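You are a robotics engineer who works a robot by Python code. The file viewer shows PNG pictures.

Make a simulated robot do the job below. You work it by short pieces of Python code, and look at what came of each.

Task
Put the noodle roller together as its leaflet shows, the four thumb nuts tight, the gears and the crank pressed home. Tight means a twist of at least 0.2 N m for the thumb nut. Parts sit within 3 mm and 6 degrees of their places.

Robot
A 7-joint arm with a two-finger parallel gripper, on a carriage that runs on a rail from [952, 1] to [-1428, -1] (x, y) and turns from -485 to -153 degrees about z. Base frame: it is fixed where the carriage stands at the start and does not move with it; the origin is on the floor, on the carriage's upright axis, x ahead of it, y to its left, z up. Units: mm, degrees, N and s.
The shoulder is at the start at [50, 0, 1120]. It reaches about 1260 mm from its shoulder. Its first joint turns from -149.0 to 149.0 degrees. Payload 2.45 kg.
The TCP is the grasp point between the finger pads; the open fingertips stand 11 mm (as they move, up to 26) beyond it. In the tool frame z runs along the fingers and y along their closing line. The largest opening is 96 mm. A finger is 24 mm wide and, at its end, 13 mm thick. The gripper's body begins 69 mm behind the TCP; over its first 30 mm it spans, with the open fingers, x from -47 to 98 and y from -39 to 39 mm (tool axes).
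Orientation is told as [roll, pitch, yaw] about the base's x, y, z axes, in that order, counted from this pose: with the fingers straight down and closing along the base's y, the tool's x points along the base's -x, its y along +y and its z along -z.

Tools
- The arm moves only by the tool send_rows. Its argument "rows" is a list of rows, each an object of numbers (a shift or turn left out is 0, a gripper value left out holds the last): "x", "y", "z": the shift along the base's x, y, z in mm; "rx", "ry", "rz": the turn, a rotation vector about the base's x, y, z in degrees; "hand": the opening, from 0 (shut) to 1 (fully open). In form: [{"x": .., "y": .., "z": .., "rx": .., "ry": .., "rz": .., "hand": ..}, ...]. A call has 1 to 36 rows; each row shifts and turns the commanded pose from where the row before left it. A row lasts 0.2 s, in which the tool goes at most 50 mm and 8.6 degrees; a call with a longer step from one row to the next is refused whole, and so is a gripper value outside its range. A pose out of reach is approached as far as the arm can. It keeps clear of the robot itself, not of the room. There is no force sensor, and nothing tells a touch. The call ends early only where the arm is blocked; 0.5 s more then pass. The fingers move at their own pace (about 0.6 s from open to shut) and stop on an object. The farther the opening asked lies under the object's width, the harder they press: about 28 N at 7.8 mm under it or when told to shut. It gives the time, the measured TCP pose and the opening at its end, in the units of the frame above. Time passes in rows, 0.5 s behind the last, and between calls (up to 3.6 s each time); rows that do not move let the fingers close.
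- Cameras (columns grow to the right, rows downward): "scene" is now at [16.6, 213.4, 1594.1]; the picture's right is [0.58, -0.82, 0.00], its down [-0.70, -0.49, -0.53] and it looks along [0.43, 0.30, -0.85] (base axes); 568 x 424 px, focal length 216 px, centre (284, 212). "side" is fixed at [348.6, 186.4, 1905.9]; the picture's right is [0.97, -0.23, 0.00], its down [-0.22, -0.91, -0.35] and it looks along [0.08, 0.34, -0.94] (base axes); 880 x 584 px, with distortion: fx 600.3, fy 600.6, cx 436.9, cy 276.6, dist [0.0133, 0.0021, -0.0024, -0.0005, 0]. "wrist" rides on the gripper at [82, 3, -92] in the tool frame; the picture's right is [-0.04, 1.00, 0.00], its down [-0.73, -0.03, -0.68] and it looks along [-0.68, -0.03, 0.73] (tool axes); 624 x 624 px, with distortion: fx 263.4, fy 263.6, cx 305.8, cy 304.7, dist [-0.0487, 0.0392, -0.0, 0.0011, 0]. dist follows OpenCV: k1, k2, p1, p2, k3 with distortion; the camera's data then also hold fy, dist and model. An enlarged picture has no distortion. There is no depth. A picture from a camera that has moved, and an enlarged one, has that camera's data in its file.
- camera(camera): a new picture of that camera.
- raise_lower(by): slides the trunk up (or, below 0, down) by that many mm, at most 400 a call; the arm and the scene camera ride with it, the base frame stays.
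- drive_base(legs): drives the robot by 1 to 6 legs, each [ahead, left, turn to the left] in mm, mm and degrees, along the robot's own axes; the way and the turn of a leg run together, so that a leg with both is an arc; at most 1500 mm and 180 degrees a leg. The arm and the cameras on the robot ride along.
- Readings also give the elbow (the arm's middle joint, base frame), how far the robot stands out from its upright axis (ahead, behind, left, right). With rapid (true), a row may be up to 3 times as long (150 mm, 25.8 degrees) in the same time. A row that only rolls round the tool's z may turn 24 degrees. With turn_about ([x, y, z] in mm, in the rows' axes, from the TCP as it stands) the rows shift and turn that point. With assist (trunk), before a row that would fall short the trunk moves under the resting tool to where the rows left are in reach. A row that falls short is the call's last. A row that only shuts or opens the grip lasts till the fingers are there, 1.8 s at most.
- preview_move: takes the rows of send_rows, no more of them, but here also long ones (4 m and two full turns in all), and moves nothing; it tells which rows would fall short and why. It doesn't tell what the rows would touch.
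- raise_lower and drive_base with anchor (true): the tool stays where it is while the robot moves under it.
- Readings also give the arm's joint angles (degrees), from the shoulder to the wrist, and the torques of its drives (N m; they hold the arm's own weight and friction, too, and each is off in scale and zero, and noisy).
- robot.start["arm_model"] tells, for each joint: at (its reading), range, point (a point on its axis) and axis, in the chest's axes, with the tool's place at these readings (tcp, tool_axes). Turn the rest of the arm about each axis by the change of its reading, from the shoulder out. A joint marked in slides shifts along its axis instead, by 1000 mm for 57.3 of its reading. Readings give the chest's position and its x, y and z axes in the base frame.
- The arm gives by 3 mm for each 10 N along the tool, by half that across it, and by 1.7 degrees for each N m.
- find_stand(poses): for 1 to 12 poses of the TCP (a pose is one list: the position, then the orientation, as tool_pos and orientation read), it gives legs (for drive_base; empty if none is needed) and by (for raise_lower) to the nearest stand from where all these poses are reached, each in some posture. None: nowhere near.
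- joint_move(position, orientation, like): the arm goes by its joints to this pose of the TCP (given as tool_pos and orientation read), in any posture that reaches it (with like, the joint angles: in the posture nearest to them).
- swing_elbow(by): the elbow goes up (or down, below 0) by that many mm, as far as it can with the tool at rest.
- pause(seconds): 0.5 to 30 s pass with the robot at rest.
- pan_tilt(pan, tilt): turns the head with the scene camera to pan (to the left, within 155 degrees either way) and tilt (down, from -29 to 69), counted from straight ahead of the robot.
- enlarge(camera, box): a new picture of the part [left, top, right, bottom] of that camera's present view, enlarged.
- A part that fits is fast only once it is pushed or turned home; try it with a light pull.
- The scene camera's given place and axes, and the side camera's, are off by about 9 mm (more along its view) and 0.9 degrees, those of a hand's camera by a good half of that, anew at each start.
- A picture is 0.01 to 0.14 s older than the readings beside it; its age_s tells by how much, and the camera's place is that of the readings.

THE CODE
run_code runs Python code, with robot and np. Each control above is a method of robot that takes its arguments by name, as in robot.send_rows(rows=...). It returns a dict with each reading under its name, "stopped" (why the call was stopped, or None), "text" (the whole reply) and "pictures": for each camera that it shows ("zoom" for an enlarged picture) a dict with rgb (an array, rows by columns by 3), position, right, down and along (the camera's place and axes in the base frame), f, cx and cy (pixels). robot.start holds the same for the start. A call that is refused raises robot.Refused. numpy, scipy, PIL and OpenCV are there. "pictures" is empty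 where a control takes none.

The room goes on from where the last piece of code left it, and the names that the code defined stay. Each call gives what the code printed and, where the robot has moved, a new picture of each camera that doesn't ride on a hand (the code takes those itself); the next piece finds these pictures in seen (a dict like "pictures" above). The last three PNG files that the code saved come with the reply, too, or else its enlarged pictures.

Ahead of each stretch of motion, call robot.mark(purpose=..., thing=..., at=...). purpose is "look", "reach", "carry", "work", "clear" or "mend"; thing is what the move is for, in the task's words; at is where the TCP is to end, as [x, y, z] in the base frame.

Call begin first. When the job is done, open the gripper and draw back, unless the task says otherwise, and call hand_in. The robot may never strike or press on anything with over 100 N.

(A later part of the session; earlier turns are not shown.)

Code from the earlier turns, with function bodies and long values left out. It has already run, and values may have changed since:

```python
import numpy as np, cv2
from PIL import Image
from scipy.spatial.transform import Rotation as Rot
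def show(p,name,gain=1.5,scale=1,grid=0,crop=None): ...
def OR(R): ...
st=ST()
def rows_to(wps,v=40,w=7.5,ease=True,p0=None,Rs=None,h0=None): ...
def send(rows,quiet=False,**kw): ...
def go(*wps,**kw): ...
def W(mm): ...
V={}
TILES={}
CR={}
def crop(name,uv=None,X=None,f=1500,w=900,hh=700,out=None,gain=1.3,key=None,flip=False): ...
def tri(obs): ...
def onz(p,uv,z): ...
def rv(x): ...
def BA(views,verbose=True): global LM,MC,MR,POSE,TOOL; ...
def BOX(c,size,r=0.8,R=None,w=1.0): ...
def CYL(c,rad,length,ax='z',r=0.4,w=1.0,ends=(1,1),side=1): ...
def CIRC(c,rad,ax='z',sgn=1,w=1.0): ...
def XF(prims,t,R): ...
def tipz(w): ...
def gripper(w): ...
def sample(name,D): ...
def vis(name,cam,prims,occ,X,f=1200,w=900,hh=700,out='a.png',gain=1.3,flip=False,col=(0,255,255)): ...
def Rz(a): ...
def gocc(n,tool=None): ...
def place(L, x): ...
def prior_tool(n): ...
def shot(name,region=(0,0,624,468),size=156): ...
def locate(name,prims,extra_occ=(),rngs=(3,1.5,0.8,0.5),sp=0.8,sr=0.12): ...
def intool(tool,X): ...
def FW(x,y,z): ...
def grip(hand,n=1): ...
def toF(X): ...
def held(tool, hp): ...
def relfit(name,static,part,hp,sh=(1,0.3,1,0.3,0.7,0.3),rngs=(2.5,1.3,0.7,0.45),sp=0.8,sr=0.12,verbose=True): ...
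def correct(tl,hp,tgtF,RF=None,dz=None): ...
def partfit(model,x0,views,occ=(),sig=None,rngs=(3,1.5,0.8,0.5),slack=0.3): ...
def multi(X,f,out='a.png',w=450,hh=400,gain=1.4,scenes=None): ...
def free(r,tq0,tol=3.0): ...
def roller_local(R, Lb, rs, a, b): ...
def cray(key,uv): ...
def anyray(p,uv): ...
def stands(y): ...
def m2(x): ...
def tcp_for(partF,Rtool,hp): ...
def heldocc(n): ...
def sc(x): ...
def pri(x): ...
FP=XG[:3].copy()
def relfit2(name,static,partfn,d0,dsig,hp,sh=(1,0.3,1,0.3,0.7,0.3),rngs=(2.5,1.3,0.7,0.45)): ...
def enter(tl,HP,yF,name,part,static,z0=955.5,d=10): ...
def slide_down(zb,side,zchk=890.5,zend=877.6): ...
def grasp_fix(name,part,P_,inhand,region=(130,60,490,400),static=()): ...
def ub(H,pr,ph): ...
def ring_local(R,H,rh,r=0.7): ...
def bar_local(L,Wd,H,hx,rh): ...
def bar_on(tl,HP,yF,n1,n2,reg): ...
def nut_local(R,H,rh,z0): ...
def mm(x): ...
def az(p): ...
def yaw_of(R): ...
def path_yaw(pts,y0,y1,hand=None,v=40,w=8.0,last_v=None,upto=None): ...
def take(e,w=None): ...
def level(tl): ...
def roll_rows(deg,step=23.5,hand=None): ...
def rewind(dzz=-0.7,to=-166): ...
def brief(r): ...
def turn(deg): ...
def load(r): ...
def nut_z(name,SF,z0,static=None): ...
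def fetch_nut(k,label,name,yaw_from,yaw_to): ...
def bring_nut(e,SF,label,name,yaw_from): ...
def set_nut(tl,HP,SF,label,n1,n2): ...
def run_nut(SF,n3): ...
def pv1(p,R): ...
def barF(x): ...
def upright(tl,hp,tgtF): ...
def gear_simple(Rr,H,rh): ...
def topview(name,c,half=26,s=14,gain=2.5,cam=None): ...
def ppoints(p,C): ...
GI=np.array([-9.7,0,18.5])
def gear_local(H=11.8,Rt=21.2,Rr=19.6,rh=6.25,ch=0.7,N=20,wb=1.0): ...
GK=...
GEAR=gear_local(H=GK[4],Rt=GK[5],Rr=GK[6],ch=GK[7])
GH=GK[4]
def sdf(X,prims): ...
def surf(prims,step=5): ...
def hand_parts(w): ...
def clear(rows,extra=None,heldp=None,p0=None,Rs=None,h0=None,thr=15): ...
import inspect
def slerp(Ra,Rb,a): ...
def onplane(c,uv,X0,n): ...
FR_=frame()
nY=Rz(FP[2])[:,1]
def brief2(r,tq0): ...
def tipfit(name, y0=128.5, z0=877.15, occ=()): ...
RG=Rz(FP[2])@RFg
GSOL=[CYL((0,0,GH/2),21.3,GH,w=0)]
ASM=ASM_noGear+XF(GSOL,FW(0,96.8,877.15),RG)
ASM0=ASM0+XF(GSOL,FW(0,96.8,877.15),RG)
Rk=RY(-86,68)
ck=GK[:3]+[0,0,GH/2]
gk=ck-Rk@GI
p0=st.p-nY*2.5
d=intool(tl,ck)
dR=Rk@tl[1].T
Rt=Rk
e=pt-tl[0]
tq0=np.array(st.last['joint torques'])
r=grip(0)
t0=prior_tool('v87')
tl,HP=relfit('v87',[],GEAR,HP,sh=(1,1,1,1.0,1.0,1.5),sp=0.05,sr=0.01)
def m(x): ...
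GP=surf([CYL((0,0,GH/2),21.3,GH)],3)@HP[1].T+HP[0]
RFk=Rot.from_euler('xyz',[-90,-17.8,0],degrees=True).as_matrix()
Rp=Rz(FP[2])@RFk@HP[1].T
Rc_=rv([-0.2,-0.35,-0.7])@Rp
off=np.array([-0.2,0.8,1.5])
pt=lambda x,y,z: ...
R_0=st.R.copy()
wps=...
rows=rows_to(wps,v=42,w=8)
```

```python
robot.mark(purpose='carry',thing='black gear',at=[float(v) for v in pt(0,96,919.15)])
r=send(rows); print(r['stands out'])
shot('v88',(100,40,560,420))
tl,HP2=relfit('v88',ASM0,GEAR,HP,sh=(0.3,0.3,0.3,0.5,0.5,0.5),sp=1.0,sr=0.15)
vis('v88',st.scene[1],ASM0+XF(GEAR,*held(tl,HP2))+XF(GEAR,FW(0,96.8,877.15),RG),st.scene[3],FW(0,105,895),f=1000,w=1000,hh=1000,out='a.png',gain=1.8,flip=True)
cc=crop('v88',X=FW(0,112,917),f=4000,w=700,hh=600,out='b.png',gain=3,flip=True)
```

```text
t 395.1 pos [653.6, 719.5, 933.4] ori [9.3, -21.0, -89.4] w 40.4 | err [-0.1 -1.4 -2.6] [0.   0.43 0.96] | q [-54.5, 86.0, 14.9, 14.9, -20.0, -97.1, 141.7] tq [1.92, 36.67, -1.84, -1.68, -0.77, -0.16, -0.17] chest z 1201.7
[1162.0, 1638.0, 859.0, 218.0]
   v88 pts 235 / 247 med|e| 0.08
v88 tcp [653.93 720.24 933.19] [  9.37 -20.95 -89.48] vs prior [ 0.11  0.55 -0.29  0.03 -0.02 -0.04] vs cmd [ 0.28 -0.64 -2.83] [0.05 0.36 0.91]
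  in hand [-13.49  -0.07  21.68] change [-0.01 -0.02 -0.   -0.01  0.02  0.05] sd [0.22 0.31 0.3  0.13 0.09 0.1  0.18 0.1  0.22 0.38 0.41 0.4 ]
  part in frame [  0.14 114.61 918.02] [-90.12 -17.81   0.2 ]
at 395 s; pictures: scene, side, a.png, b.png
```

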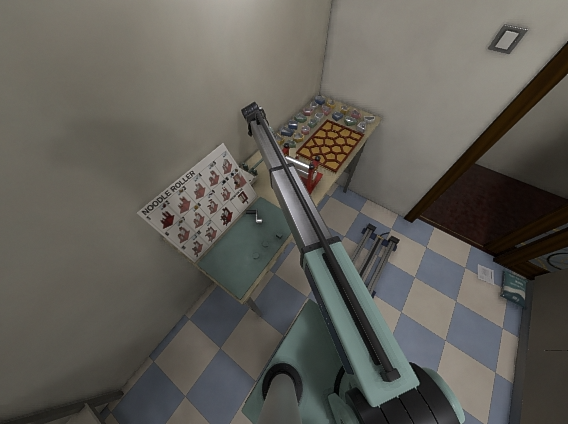

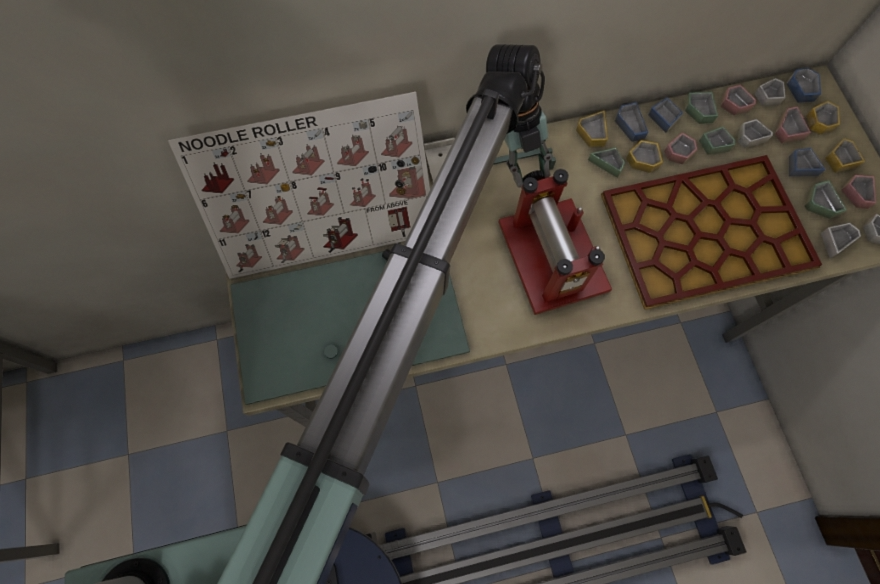

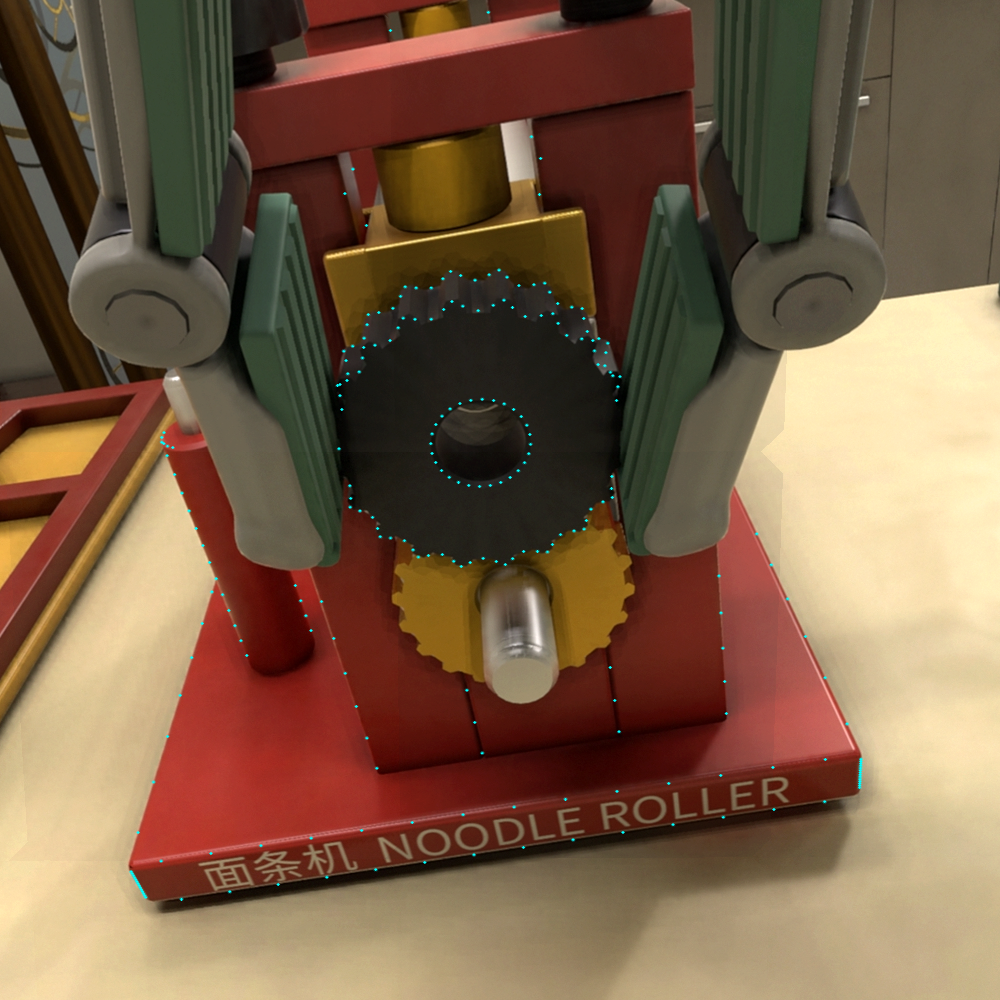

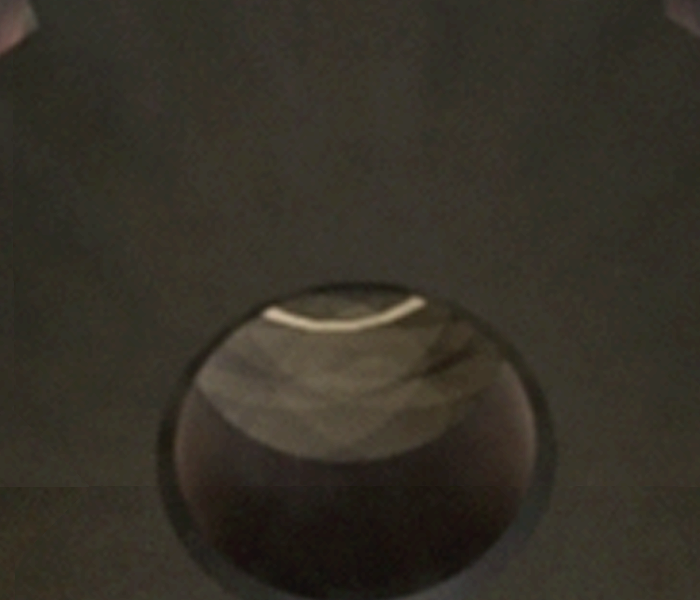

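```python
def mg(x): return XF(GEAR,FW(x[0],x[1],x[2]),Rz(FP[2])@Rot.from_euler('xyz',[-90,x[3],0],degrees=True).as_matrix())
occ=XF([CYL((0,0,GH/2),21.3,GH)],*held(tl,HP))+XF([CYL((0,115,877.15),6,30,'y')],FW(0,0,0),Rz(FP[2]))
xb=partfit(mg,[0,96.8,877.15,-8.8],['v88'],occ=occ,sig=[0.3,1.5,0.1,3],slack=0.05)
RFk=Rot.from_euler('xyz',[-90,xb[3]-9,0],degrees=True).as_matrix()
assert abs(xb[3]+8.8)<3
p1,R1=correct(tl,HP,(0.0,111.5,919.3),RFk)
tq0=np.array(st.last['joint torques'])
r=go((p1,R1,None,3.5),(p1-nY*10,None,None,4),ease=False,quiet=True); brief2(r,tq0)
shot('v89',(150,100,470,420))
tl,HP2=relfit('v89',ASM0,GEAR,HP,sh=(0.3,0.2,0.3,0.4,0.8,0.4),sp=1.0,sr=0.15)
vis('v89',st.scene[1],ASM0+XF(GEAR,*held(tl,HP2)),st.scene[3],FW(0,100,900),f=1200,w=1000,hh=900,out='a.png',gain=1.8,flip=True)
```

```text
v88 pts 72 / 79 med|e| 0.12
fit [  0.5   97.51 877.15  -8.47] sd [0.1  0.21 0.1  0.65] slack [-0. -0.  0.]
cmd yF 122.6 meas yF 122.2 errF [-0.3 -0.3 -2.9] dtq [ 0.41  0.36 -0.21 -0.3  -0.06 -0.11 -0.06] w 40.4 None
   v89 pts 259 / 282 med|e| 0.09
v89 tcp [654.63 707.36 934.57] [  9.03 -21.25 -89.85] vs prior [ 0.17  0.05 -0.1   0.01 -0.03 -0.03] vs cmd [ 0.01 -0.41 -2.8 ] [-0.37  0.35  0.62]
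  in hand [-13.5   -0.07  21.69] change [-0.01 -0.02  0.   -0.03 -0.13  0.05] sd [0.2  0.28 0.26 0.13 0.08 0.09 0.19 0.1  0.23 0.35 0.58 0.34]
  part in frame [ -0.38 101.61 919.49] [-90.58 -17.48  -0.18]
at 396 s; pictures: scene, side, a.png
```

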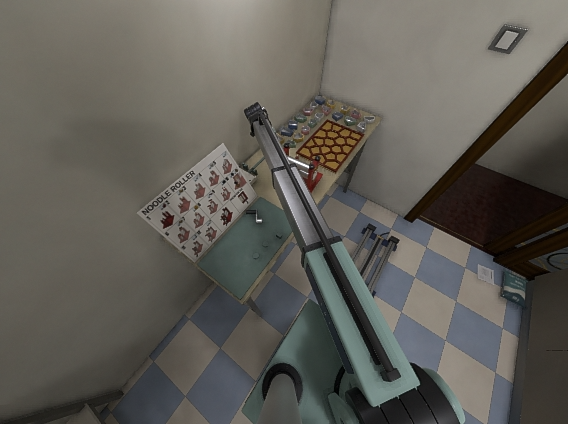

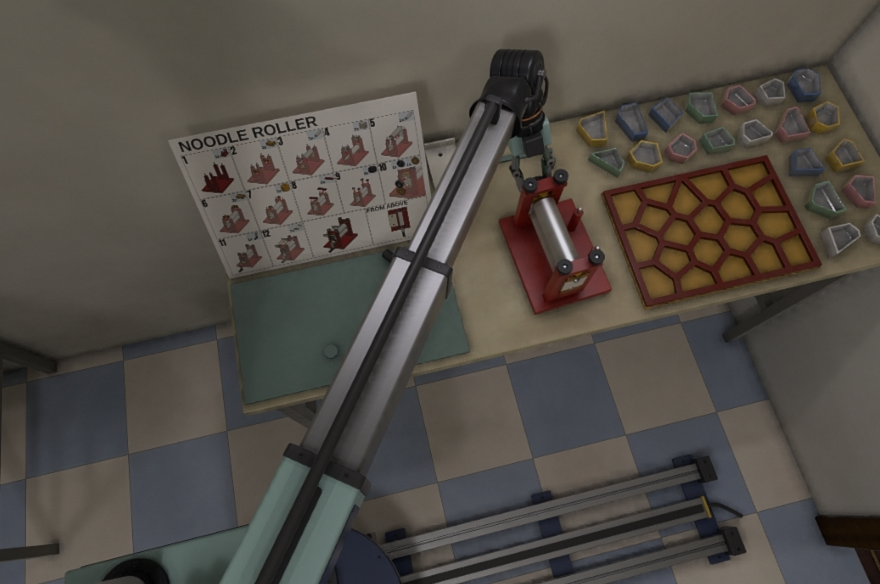

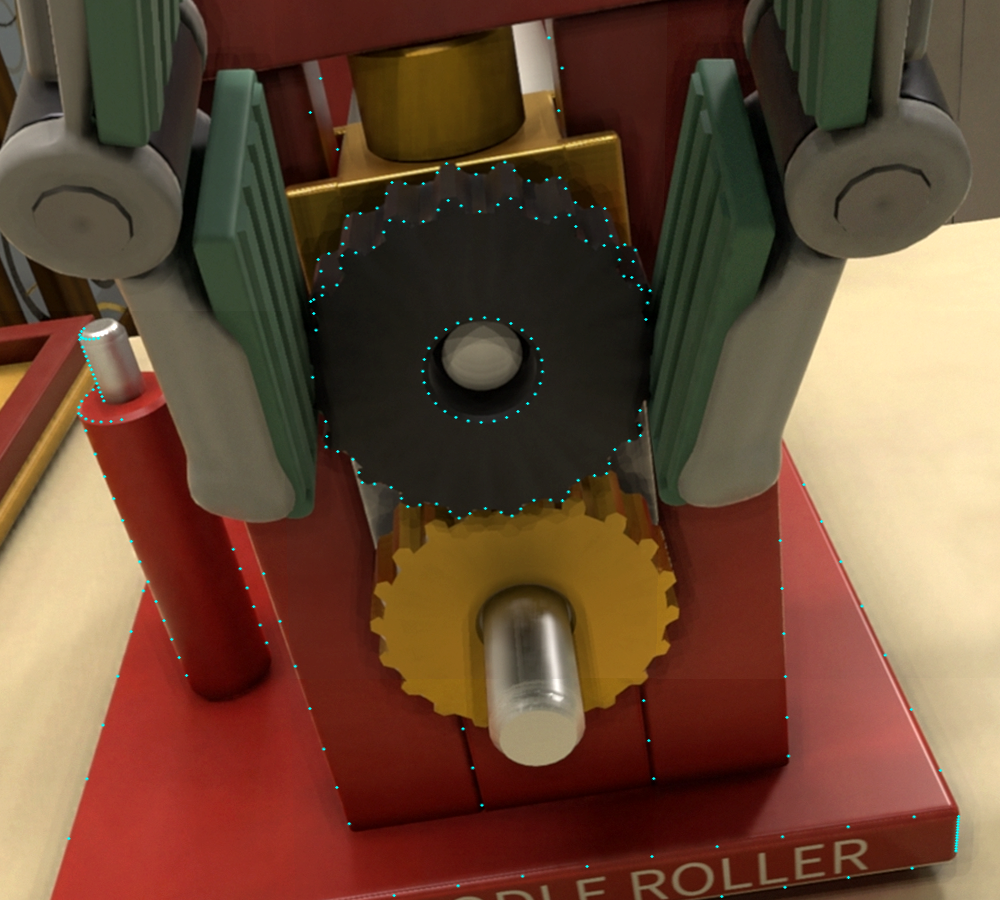

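```python
robot.mark(purpose='work',thing='black gear',at=[float(v) for v in st.p-nY*7])
tq0=np.array(st.last['joint torques'])
r=go((st.p-nY*8+[0.2,0,-0.2],None,None),v=2.5,ease=False,quiet=True); brief2(r,tq0)
if abs(r['joint torques'][5]-tq0[5])<1.3:
    r=go((st.p-nY*5,None,None),v=2.5,ease=False,quiet=True); brief2(r,tq0)
shot('v90',(150,100,470,420))
tl,HP2=relfit('v90',ASM0,GEAR,HP,sh=(0.4,0.2,0.4,0.4,0.8,0.4),sp=1.0,sr=0.15)
vis('v90',st.scene[1],ASM0+XF(GEAR,*held(tl,HP2)),st.scene[3],FW(0,100,900),f=1200,w=1000,hh=900,out='a.png',gain=1.8,flip=True)
tipfit('v90',108.3,919.1)
```

```text
cmd yF 114.5 meas yF 115.0 errF [ 0.1  0.5 -3.2] dtq [ 2.26 -1.17 -2.8  -4.09 -0.36 -0.55  0.18] w 40.4 None
cmd yF 109.5 meas yF 114.9 errF [-0.3  5.3 -3. ] dtq [  9.94  -1.42  -7.28 -10.25  -1.34  -1.67   0.11] w 40.4 None
   v90 pts 256 / 276 med|e| 0.09
v90 tcp [655.33 700.46 934.49] [  9.1  -20.68 -89.49] vs prior [ 0.1   0.38  0.02 -0.01  0.   -0.  ] vs cmd [-0.45  5.66 -2.67] [0.2  0.28 1.02]
  in hand [-13.43  -0.07  21.75] change [ 0.06 -0.02  0.07 -0.03 -0.18  0.03] sd [0.19 0.28 0.26 0.13 0.08 0.09 0.24 0.1  0.28 0.35 0.61 0.35]
  part in frame [ -0.01  94.89 919.13] [-90.04 -17.59   0.07]
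   v90 pts 28 / 28 med|e| 0.03
fit [ -0.07 107.97 919.1 ] sd [0.09 0.24 0.08] slack [ 0.  0. -0.]
at 398 s; pictures: scene, side, a.png
```

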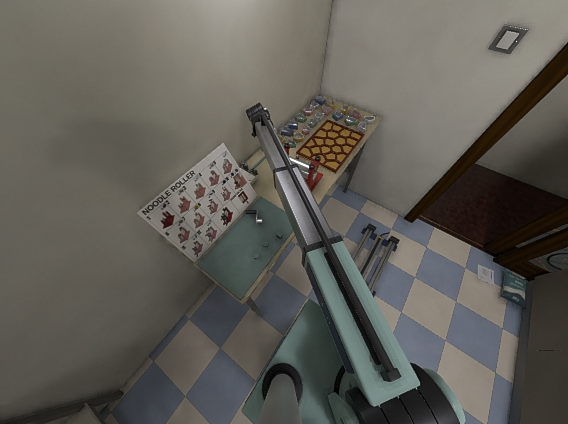

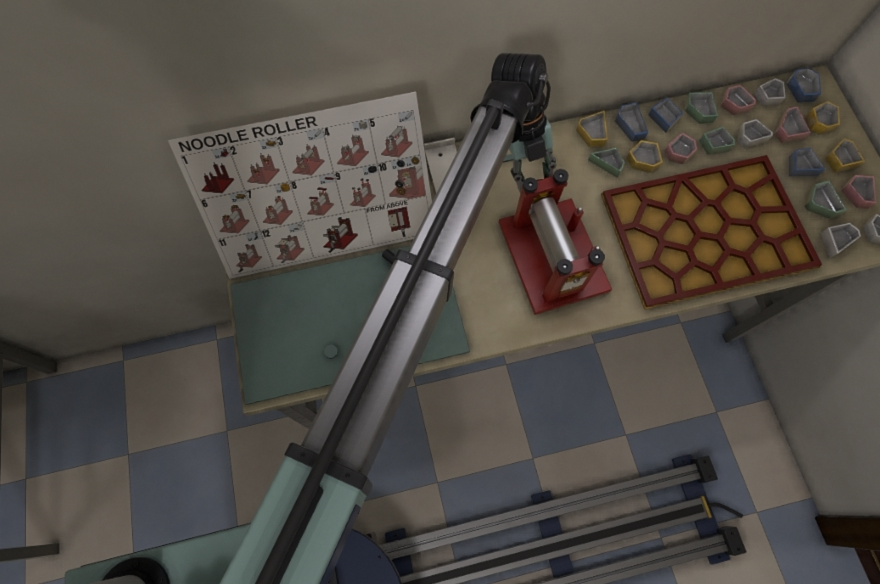

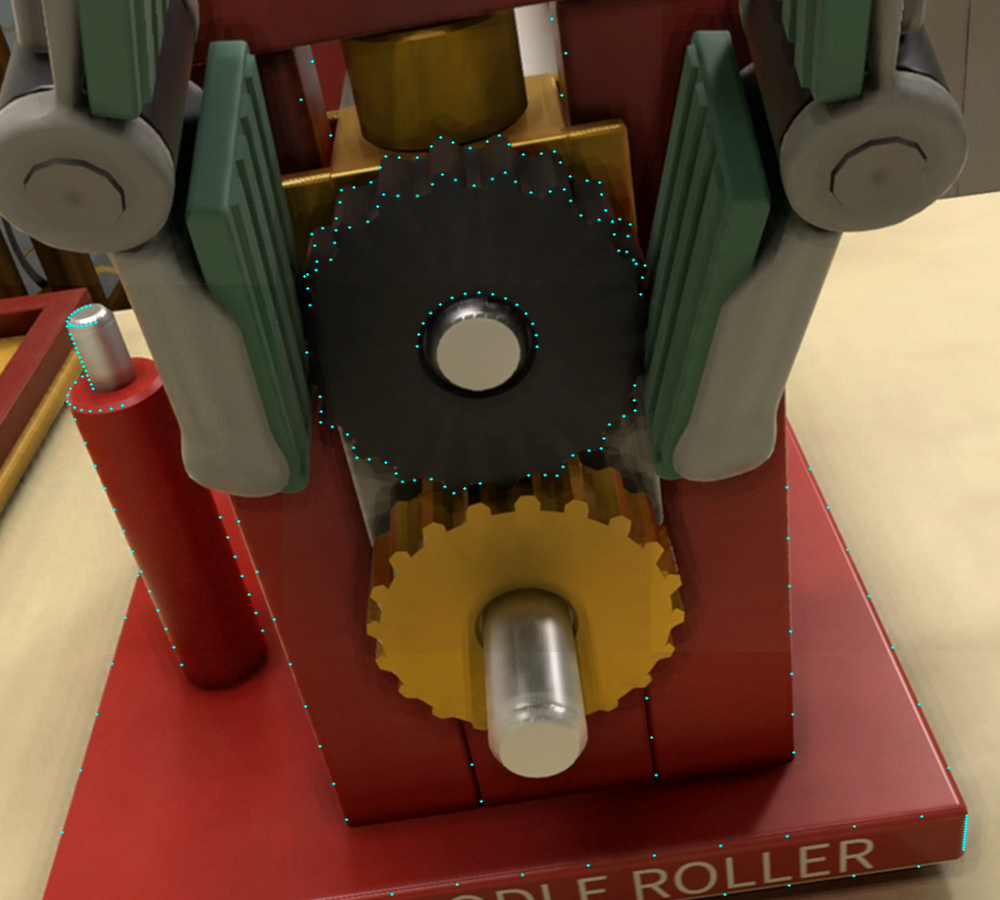

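```python
r=go((st.p+nY*11.3,None,None),v=4,ease=False,quiet=True); brief2(r,tq0)
shot('v91',(150,100,470,420))
tl,HP2=relfit('v91',ASM0,GEAR,HP,sh=(0.4,0.2,0.4,0.4,0.8,0.4),sp=1.0,sr=0.15)
vis('v91',st.scene[1],ASM0+XF(GEAR,*held(tl,HP2)),st.scene[3],FW(0,100,900),f=1200,w=1000,hh=900,out='a.png',gain=1.8,flip=True)
tipfit('v91',110,919.1)
```

```text
cmd yF 120.8 meas yF 118.8 errF [ 0.5 -2.  -3.2] dtq [-3.29  1.86  0.94  1.15  0.22  0.09  0.16] w 40.4 None
   v91 pts 269 / 283 med|e| 0.09
v91 tcp [655.93 704.39 934.35] [  9.05 -21.   -89.71] vs prior [ 0.57  0.43  0.28 -0.   -0.05  0.01] vs cmd [ 0.99 -1.68 -2.82] [-0.11  0.33  0.77]
  in hand [-13.32  -0.07  21.77] change [ 0.16 -0.02  0.08 -0.02 -0.16 -0.02] sd [0.2  0.28 0.25 0.13 0.08 0.09 0.22 0.09 0.28 0.35 0.58 0.35]
  part in frame [  0.79  98.77 919.04] [-90.35 -17.49  -0.02]
   v91 pts 21 / 28 med|e| 0.32
fit [  0.07 111.83 919.1 ] sd [0.16 0.37 0.08] slack [-0. -0.  0.]
at 399 s; pictures: scene, side, a.png
```

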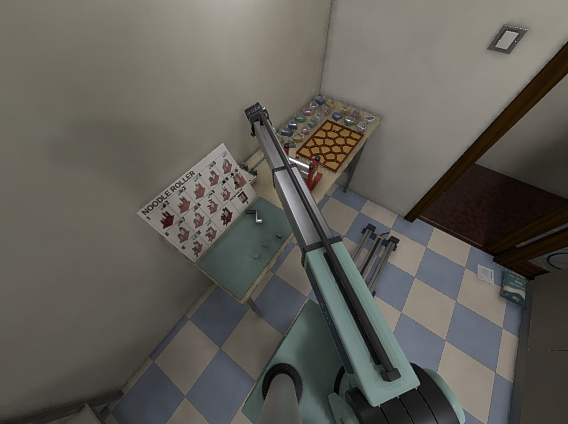

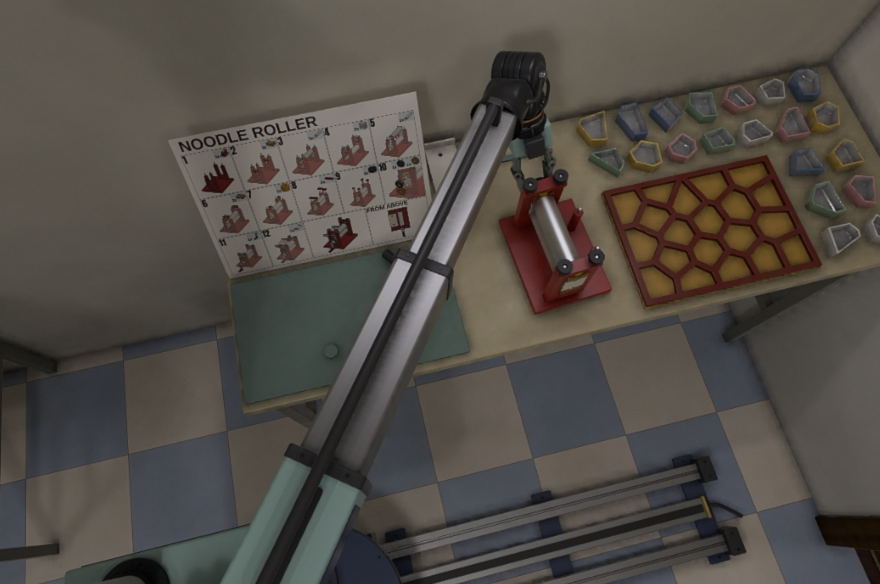

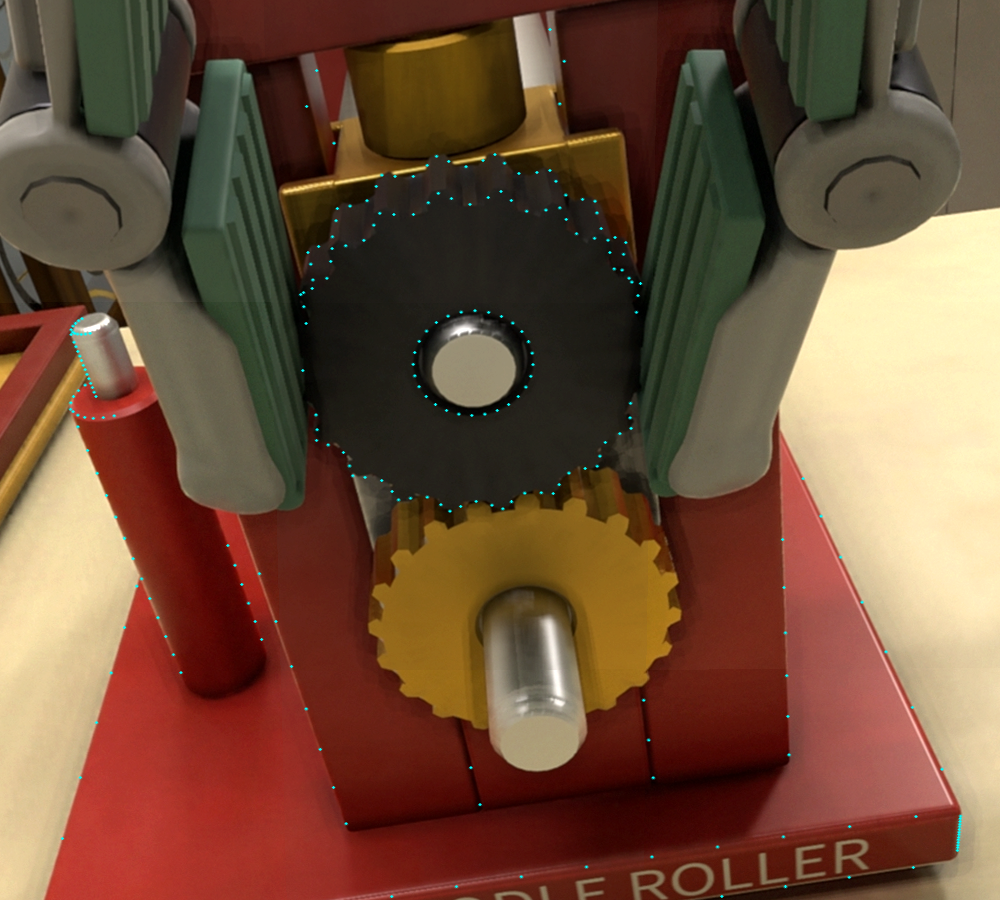

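```python
r=go((st.p-nY*4.8,None,None),v=2.5,ease=False,quiet=True); brief2(r,tq0)
shot('v92',(150,100,470,420))
tl,HP2=relfit('v92',ASM0,GEAR,HP,sh=(0.4,0.2,0.4,0.4,0.8,0.4),sp=1.0,sr=0.15)
tipfit('v92',109.7,919.1)
C0=np.array([372,605,820.])
c1=crop('v86b',X=C0,f=2200,w=900,hh=750,out='a.png',gain=1.4,key='k1')
c2=crop('v77',X=C0,f=1500,w=900,hh=750,out='b.png',gain=1.4,key='k2')
for v in V:
    if v in TOOL:
        o,Rc=POSE[v]; q=Rc.T@(C0-o)
        if q[2]>0 and abs(q[0]/q[2])<1.1 and -1.1<q[1]/q[2]<0.5 and np.linalg.norm(q)<330: print(v,o.round(0),np.linalg.norm(q).round(0),(263*q[:2]/q[2]+305).round(0),len(TILES.get(v,[])))
```

```text
cmd yF 116.0 meas yF 115.4 errF [-0.1 -0.7 -2.7] dtq [ 0.59  0.73 -1.07 -1.75 -0.06 -0.45  0.26] w 40.4 None
   v92 pts 261 / 276 med|e| 0.09
v92 tcp [655.23 701.14 934.37] [  9.05 -20.97 -89.49] vs prior [-0.07  0.63 -0.17  0.03 -0.03 -0.02] vs cmd [-0.07 -0.14 -2.8 ] [-0.08  0.33  0.99]
  in hand [-13.43  -0.07  21.77] change [ 0.05 -0.02  0.08 -0.03 -0.2   0.02] sd [0.18 0.28 0.25 0.13 0.08 0.09 0.24 0.1  0.28 0.35 0.59 0.34]
  part in frame [ -0.08  95.49 919.09] [-90.36 -17.52   0.16]
   v92 pts 28 / 28 med|e| 0.03
fit [ -0.1  108.67 919.1 ] sd [0.09 0.24 0.08] slack [ 0.  0. -0.]
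v2 [ 453.  498. 1021.] 242.0 [515. 120.] 20
v8 [374. 658. 934.] 126.0 [144.  69.] 20
v18 [312. 471. 949.] 196.0 [430. 305.] 20
v22 [223. 577. 971.] 214.0 [215. 298.] 20
v30 [276. 406. 958.] 260.0 [282. 374.] 20
v38 [350. 486. 945.] 174.0 [590. 145.] 9
v41 [134. 622. 947.] 271.0 [278. 394.] 20
v52 [280. 358. 947.] 292.0 [132. 379.] 9
v76 [261. 495. 968.] 215.0 [510. 274.] 12
v77 [261. 495. 942.] 198.0 [546. 247.] 9
v86 [529. 424. 961.] 278.0 [126. 165.] 9
v86b [529. 424. 961.] 278.0 [126. 165.] 12
v87 [530. 420. 933.] 268.0 [108. 133.] 4
at 400 s; pictures: scene, side, a.png, b.png
```

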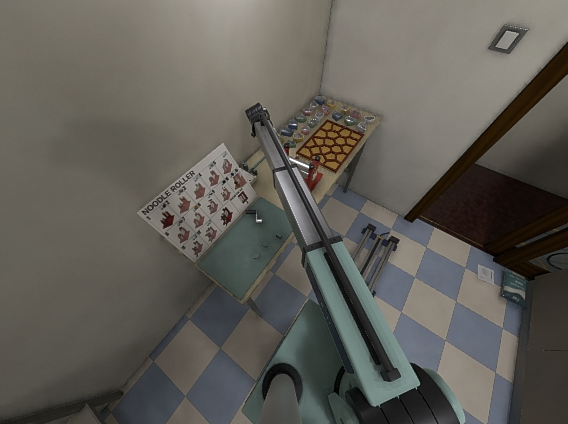

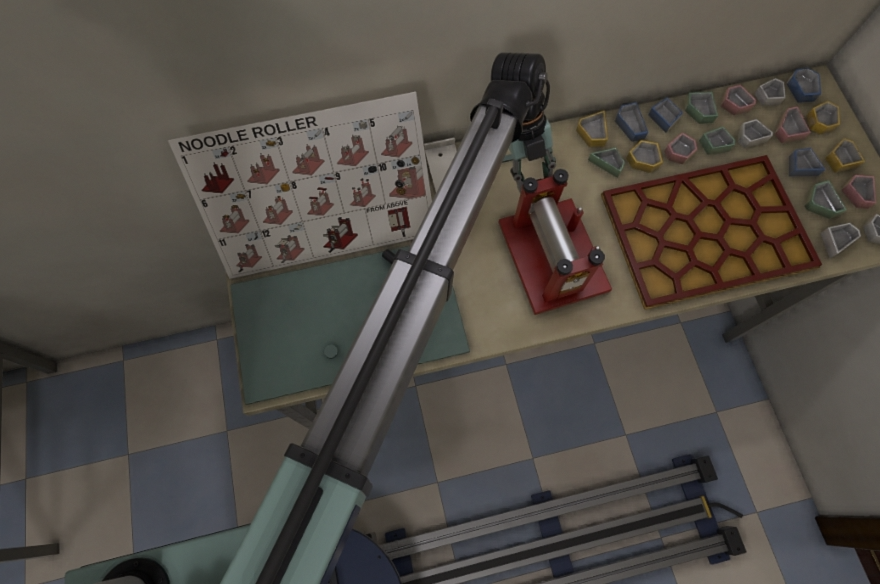

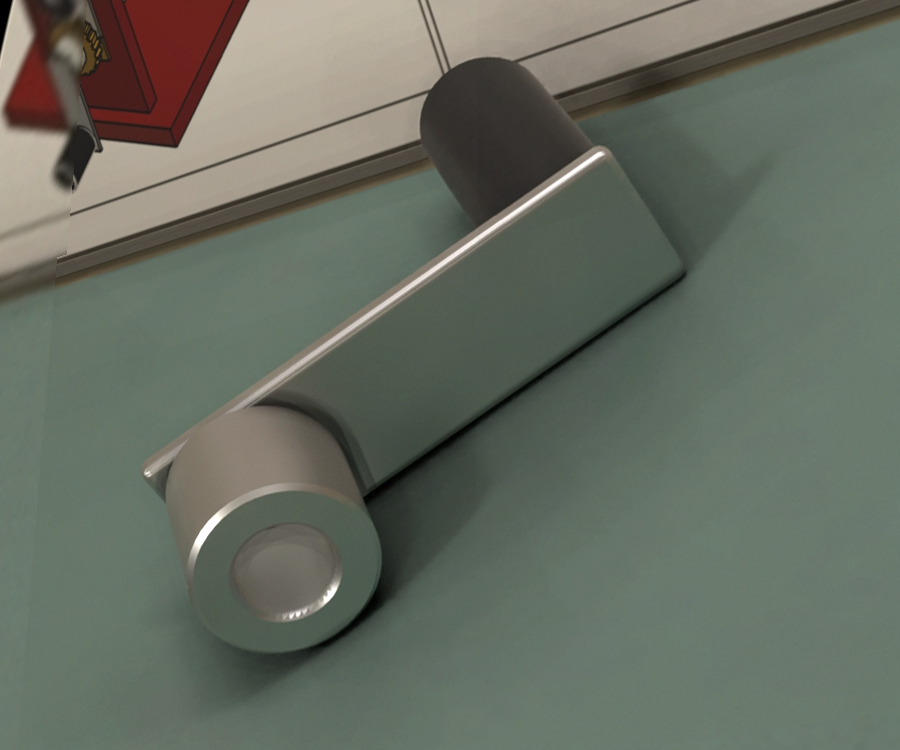

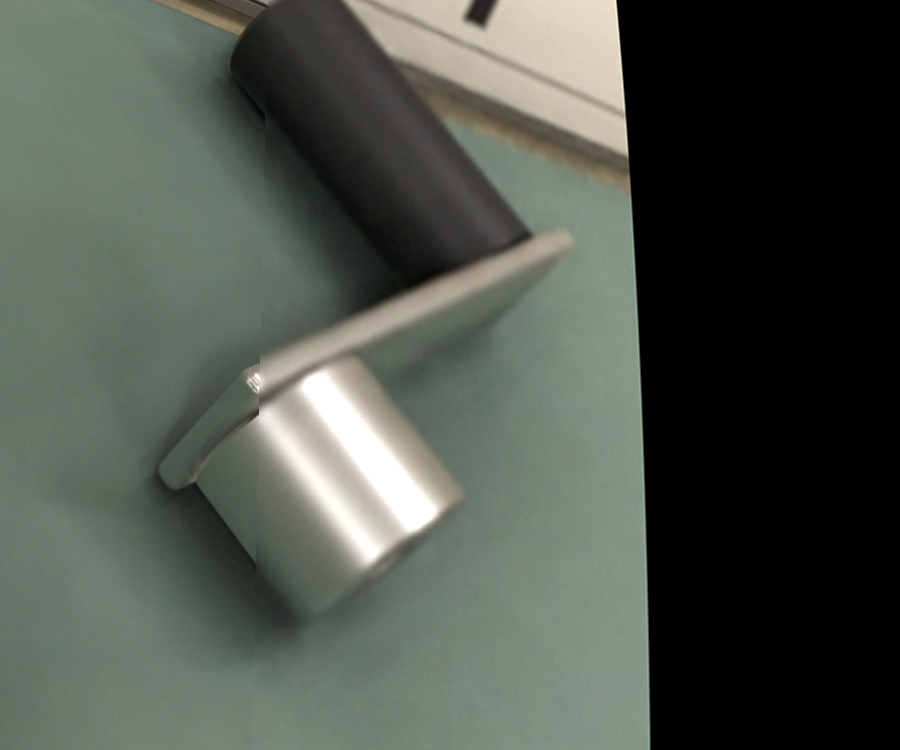

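```python
ims=[]
for v in ('v2','v18','v22','v30'):
    dd=np.linalg.norm(POSE[v][0]-C0); c_=crop(v,X=C0,f=4.5*dd,w=560,hh=500,key='c'+v); ims.append(np.clip(c_['rgb']*1.4,0,255).astype(np.uint8))
Image.fromarray(np.vstack([np.hstack(ims[:2]),np.hstack(ims[2:])])).save('a.png')
print(tri([(CR['k1'],(602,152)),(CR['k2'],(567,236))]),tri([(CR['k1'],(148,470)),(CR['k2'],(251,378))]))
print(onz(CR['k1'],(285,572),820.5),onz(CR['k1'],(686,273),808.6))
```

```text
(array([392.70158125, 630.53404738, 828.36224435]), [0.4, 0.4]) (array([335.17375834, 588.71557173, 829.07579743]), [0.31, 0.31])
[358.31595341 574.49645131 820.5       ] [394.65544923 628.37747443 808.6       ]
at 400 s; pictures: a.png
```

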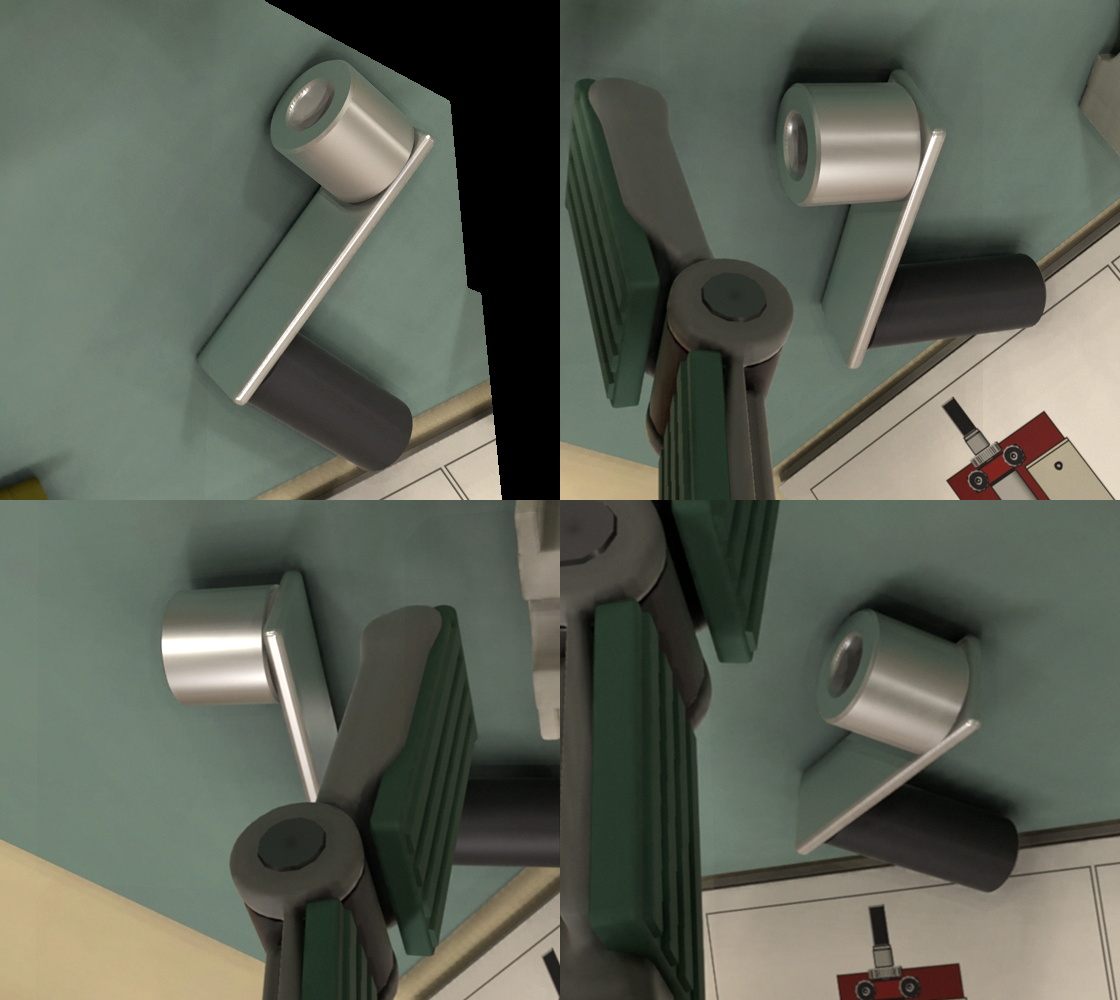

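```python
def crank(D,hub=True):
    rh,Lh,t,hw,x0,x1,A,rk,Lk,rb=D
    return [CYL((0,0,Lh/2),rh,Lh,r=0.8),BOX(((x0+x1)/2,0,Lh+t/2),(x1-x0,2*hw,t),r=1.0),CYL((A,0,Lh+t+Lk/2),rk,Lk,r=1.2,ends=(0,1)),CIRC((0,0,0),rb,'z',-1)]
def Rcr(yaw,a,b): return Rz(yaw)@Rot.from_euler('xy',[a,b],degrees=True).as_matrix()@np.array([[1,0,0],[0,0,1],[0,-1,0.]])
def mc(x): return XF(crank(x[6:]),x[:3],Rcr(*x[3:6]))
print(Rcr(36,0,0).round(2))
x0=[357,576,820.5,36,0,0, 12,21,3.5,10.5,-10.5,61,51,9,42,6.9]
views=['v2','v18','v22','v30','v86b','v77']
xc=partfit(mc,x0,views,sig=[3,3,3,3,5,3, 1,2,1,1,2,2,2,1,3,0.6],rngs=(5,3,1.5,0.8,0.5),slack=0.4)
ims=[vis(*s_,C0-[8,-5,0],f=4.0*np.linalg.norm(s_[1][0]-C0),w=480,hh=440,out=None,gain=1.4) for s_ in st.scenes]
Image.fromarray(np.vstack([np.hstack(ims[:3]),np.hstack(ims[3:])])).save('a.png')
```

```text
[[ 0.81  0.   -0.59]
 [ 0.59  0.    0.81]
 [ 0.   -1.    0.  ]]
   v2 pts 211 / 219 med|e| 0.07
   v18 pts 226 / 252 med|e| 0.07
   v22 pts 147 / 169 med|e| 0.10
   v30 pts 222 / 249 med|e| 0.06
   v86b pts 202 / 210 med|e| 0.06
   v77 pts 76 / 79 med|e| 0.12
fit [358.07 575.24 819.84  36.81  -1.01   0.99  11.95  21.83   3.9   10.8  -10.61  62.    52.15   9.71  49.5    6.98] sd [0.18 0.22 0.27 0.13 0.17 0.17 0.04 0.1  0.11 0.08 0.12 0.13 0.16 0.06 0.17 0.08] slack [ 0.1 -0.  -0.3 -0.2  0.1  0.5 -0.4 -0.6 -0.1 -0.  -0.2 -0.6  0.2  0.2 -0.2  0.3  0.6  0.7]
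at 400 s; pictures: a.png
```

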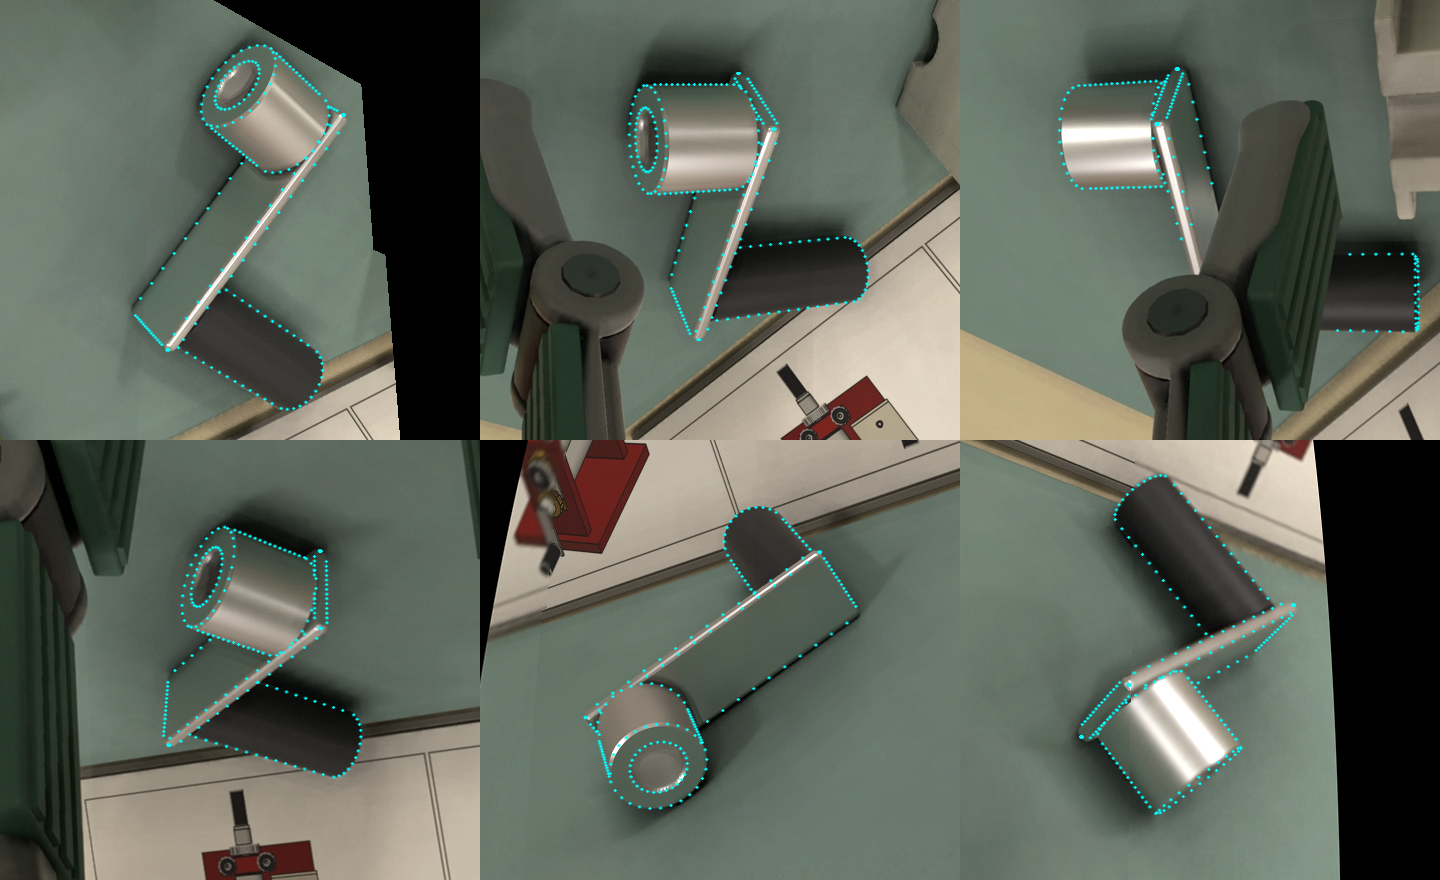

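```python
CD=xc[6:].copy(); CRANK=crank(CD); CP=(xc[:3].copy(),Rcr(*xc[3:6]))
for p in gripper(4): print(p['k'],np.round(p['c'],1),np.round(p['h'],1),np.round(Rot.from_matrix(p['R']).as_euler('xyz',degrees=True),1))
def toolplane(name,x0,yr=(-60,60),zr=(-80,35),s=8,gain=1.6):
    t,R=TOOL[name]; C,Rc=POSE[name]
    u,v=np.meshgrid(np.arange(int((yr[1]-yr[0])*s)),np.arange(int((zr[1]-zr[0])*s)))
    X=np.stack([x0+0*u,yr[0]+u/s,zr[1]-v/s],-1)@R.T+t
    col,ok=sample(name,(X-C)@Rc); im=np.clip(col*gain,0,255).astype(np.uint8).copy()
    for y in range(yr[0],yr[1],10): cv2.line(im,(int((y-yr[0])*s),0),(int((y-yr[0])*s),im.shape[0]),(0,255,255),1); cv2.putText(im,str(y),(int((y-yr[0])*s)+2,12),0,0.45,(255,0,0),1)
    for z in range(zr[0],zr[1],10): cv2.line(im,(0,int((zr[1]-z)*s)),(im.shape[1],int((zr[1]-z)*s)),(0,255,255),1); cv2.putText(im,str(z),(2,int((zr[1]-z)*s)-2),0,0.45,(255,0,0),1)
    return im
Image.fromarray(toolplane('v87',12)).save('a.png')
print({v:V[v]['w'] for v in V if 'w' in V[v] and V[v]['w']<20})
for j in robot.start['arm_model']['joints'] if 'joints' in robot.start['arm_model'] else [robot.start['arm_model']]: print(j)
```

```text
box [   0.    0. -100.] [23.  40.  31.5] [0. 0. 0.]
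box [ 0.  -9.   2.8] [12.   6.8 22. ] [0. 0. 0.]
cyl [  0.  -15.2 -22.2] [ 9.5  9.5 13.5] [-0. 90.  0.]
box [  0.  -18.6 -46.1] [12.5 11.  24.5] [-12.7   0.    0. ]
box [0.  9.  2.8] [12.   6.8 22. ] [0. 0. 0.]
cyl [  0.   15.2 -22.2] [ 9.5  9.5 13.5] [-0. 90.  0.]
box [  0.   18.6 -46.1] [12.5 11.  24.5] [12.7  0.   0. ]
{'v42': 19.9, 'v43': 19.9}
{'at': [-11.7, 105.7, 6.64, 9.38, 0.0, -105.7, 11.7], 'range': [[-147.0, 147.0], [38.0, 138.0], [0.0, 17.0], [0.0, 17.0], [-164.0, 164.0], [-115.0, 115.0], [-172.0, 172.0]], 'point': [[50.0, 0.0, -130.0], [50.0, 0.0, 0.0], [479.7, 89.0, 123.4], [652.9, 124.9, 173.1], [652.9, 124.9, 173.1], [747.2, 144.4, 200.2], [747.2, 144.4, 135.2]], 'axis': [[0.0, 0.0, -1.0], [0.2028, -0.9792, 0.0], [0.9427, 0.1952, 0.2707], [0.9427, 0.1952, 0.2707], [0.9427, 0.1952, 0.2707], [0.2028, -0.9792, 0.0], [0.0001, 0.0, -1.0]], 'slides': [False, False, True, True, False, False, False], 'tcp': [747.2, 144.4, -16.4], 'tool_axes': [[-1.0, 0.0, -0.0001], [0.0, 1.0, 0.0], [0.0001, 0.0, -1.0]]}
at 400 s; pictures: a.png
```

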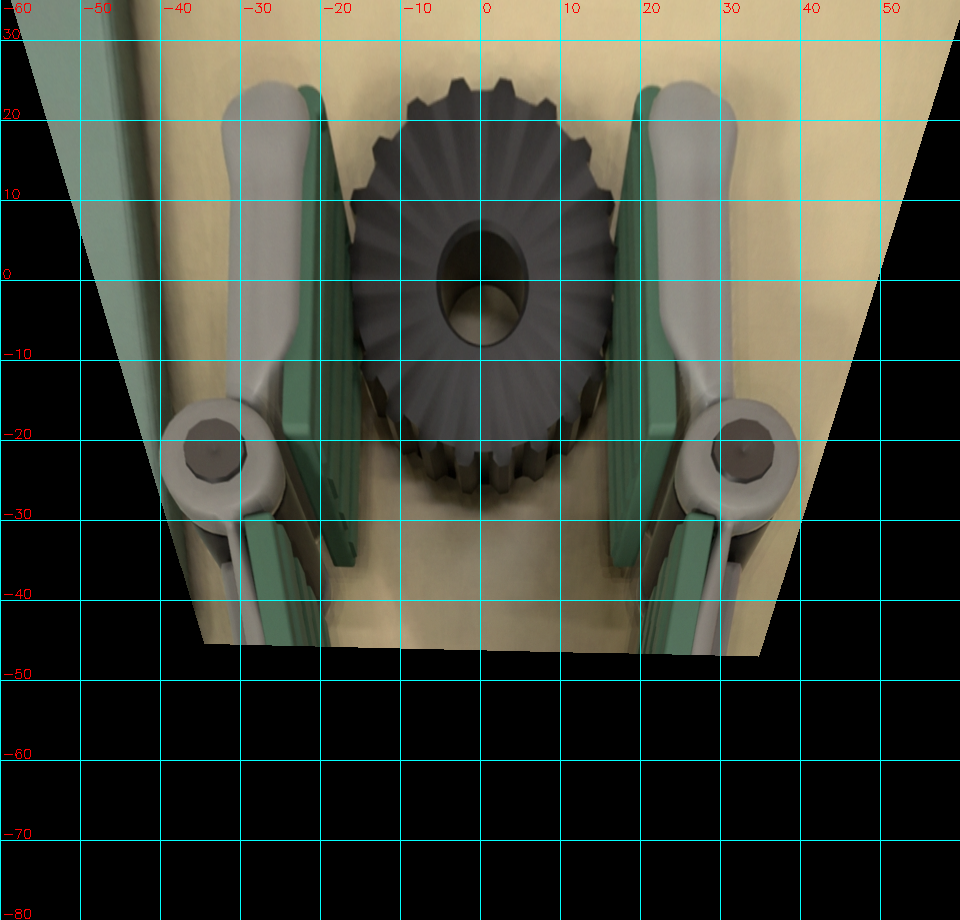

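```python
import warnings; warnings.filterwarnings('ignore')
print([round(tipz(w),1) for w in (2,4,12,20)])
tau=45; s_,c_=np.sin(np.radians(tau)),np.cos(np.radians(tau))
fv=np.array([s_,c_,0]); nv=np.array([c_,-s_,0])      # crank axes (y is down on the mat)
Rtc=np.stack([-nv,np.cross(fv,-nv),fv],1)             # tool axes in the crank frame
ptc=26.3*nv+(25.2-25.6)*fv+[0,0,CD[1]+CD[2]/2]
HPc=(-Rtc.T@ptc,Rtc.T); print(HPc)
gp,gR=CP[0]+CP[1]@ptc,CP[1]@Rtc; print('pick',gp.round(1),OR(gR).round(1))
RFc=np.array([[0,-1,0],[0,0,1],[-1,0,0.]])            # x down, z outward
print(np.linalg.det(RFc),RFc[:,0],RFc[:,2])
Rpl=Rz(FP[2])@RFc@Rtc; ppl=lambda y,x=0,z=877.15: FW(x,y,z)-Rpl@HPc[0]
print('place',ppl(107.5).round(1),OR(Rpl).round(1),(ppl(107.5)-216.6*Rpl[:,2]).round(0))
ASM=ASM+XF(GSOL,FW(0,95.6,919.15),RG); ASM0=ASM0+XF(GSOL,FW(0,95.6,919.15),RG)
src=inspect.getsource(clear); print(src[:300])
exec(src.replace("S=np.array([49,0.6,st.last['chest position'][2]])","S=np.array([49+getattr(st,'cx',0),0.6,st.last['chest position'][2]])"))
CS=surf(CRANK,3)@HPc[1].T+HPc[0]
clear([{}],extra={'crank':XF([CRANK[0],CRANK[2]],*CP)},p0=gp,Rs=gR,h0=W(20))
st.cx=300
clear([{}],heldp=(CS,4),p0=ppl(108.3),Rs=Rpl,h0=W(4))
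st.cx=0
print(robot.find_stand(poses=[list(map(float,np.r_[ppl(107.5),OR(Rpl)])),list(map(float,np.r_[ppl(137),OR(Rpl)]))])['text'])
show(V['v92'],'a.png',1.0,0.4)
```

```text
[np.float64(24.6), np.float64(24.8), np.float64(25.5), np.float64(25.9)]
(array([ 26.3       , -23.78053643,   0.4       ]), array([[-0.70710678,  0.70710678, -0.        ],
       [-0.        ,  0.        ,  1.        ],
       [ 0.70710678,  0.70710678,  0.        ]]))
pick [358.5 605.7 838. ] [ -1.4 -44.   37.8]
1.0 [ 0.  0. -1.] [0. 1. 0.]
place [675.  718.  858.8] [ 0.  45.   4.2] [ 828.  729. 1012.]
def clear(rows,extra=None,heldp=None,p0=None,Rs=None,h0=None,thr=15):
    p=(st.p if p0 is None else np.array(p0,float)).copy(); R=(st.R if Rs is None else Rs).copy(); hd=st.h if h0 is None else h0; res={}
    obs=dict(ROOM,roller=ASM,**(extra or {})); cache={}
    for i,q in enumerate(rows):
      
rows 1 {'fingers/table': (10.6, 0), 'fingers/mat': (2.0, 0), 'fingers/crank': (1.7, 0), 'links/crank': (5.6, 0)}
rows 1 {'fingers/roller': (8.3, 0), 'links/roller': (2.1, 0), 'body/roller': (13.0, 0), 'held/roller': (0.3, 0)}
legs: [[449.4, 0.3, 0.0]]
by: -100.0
at 400 s; pictures: scene, side, a.png
```

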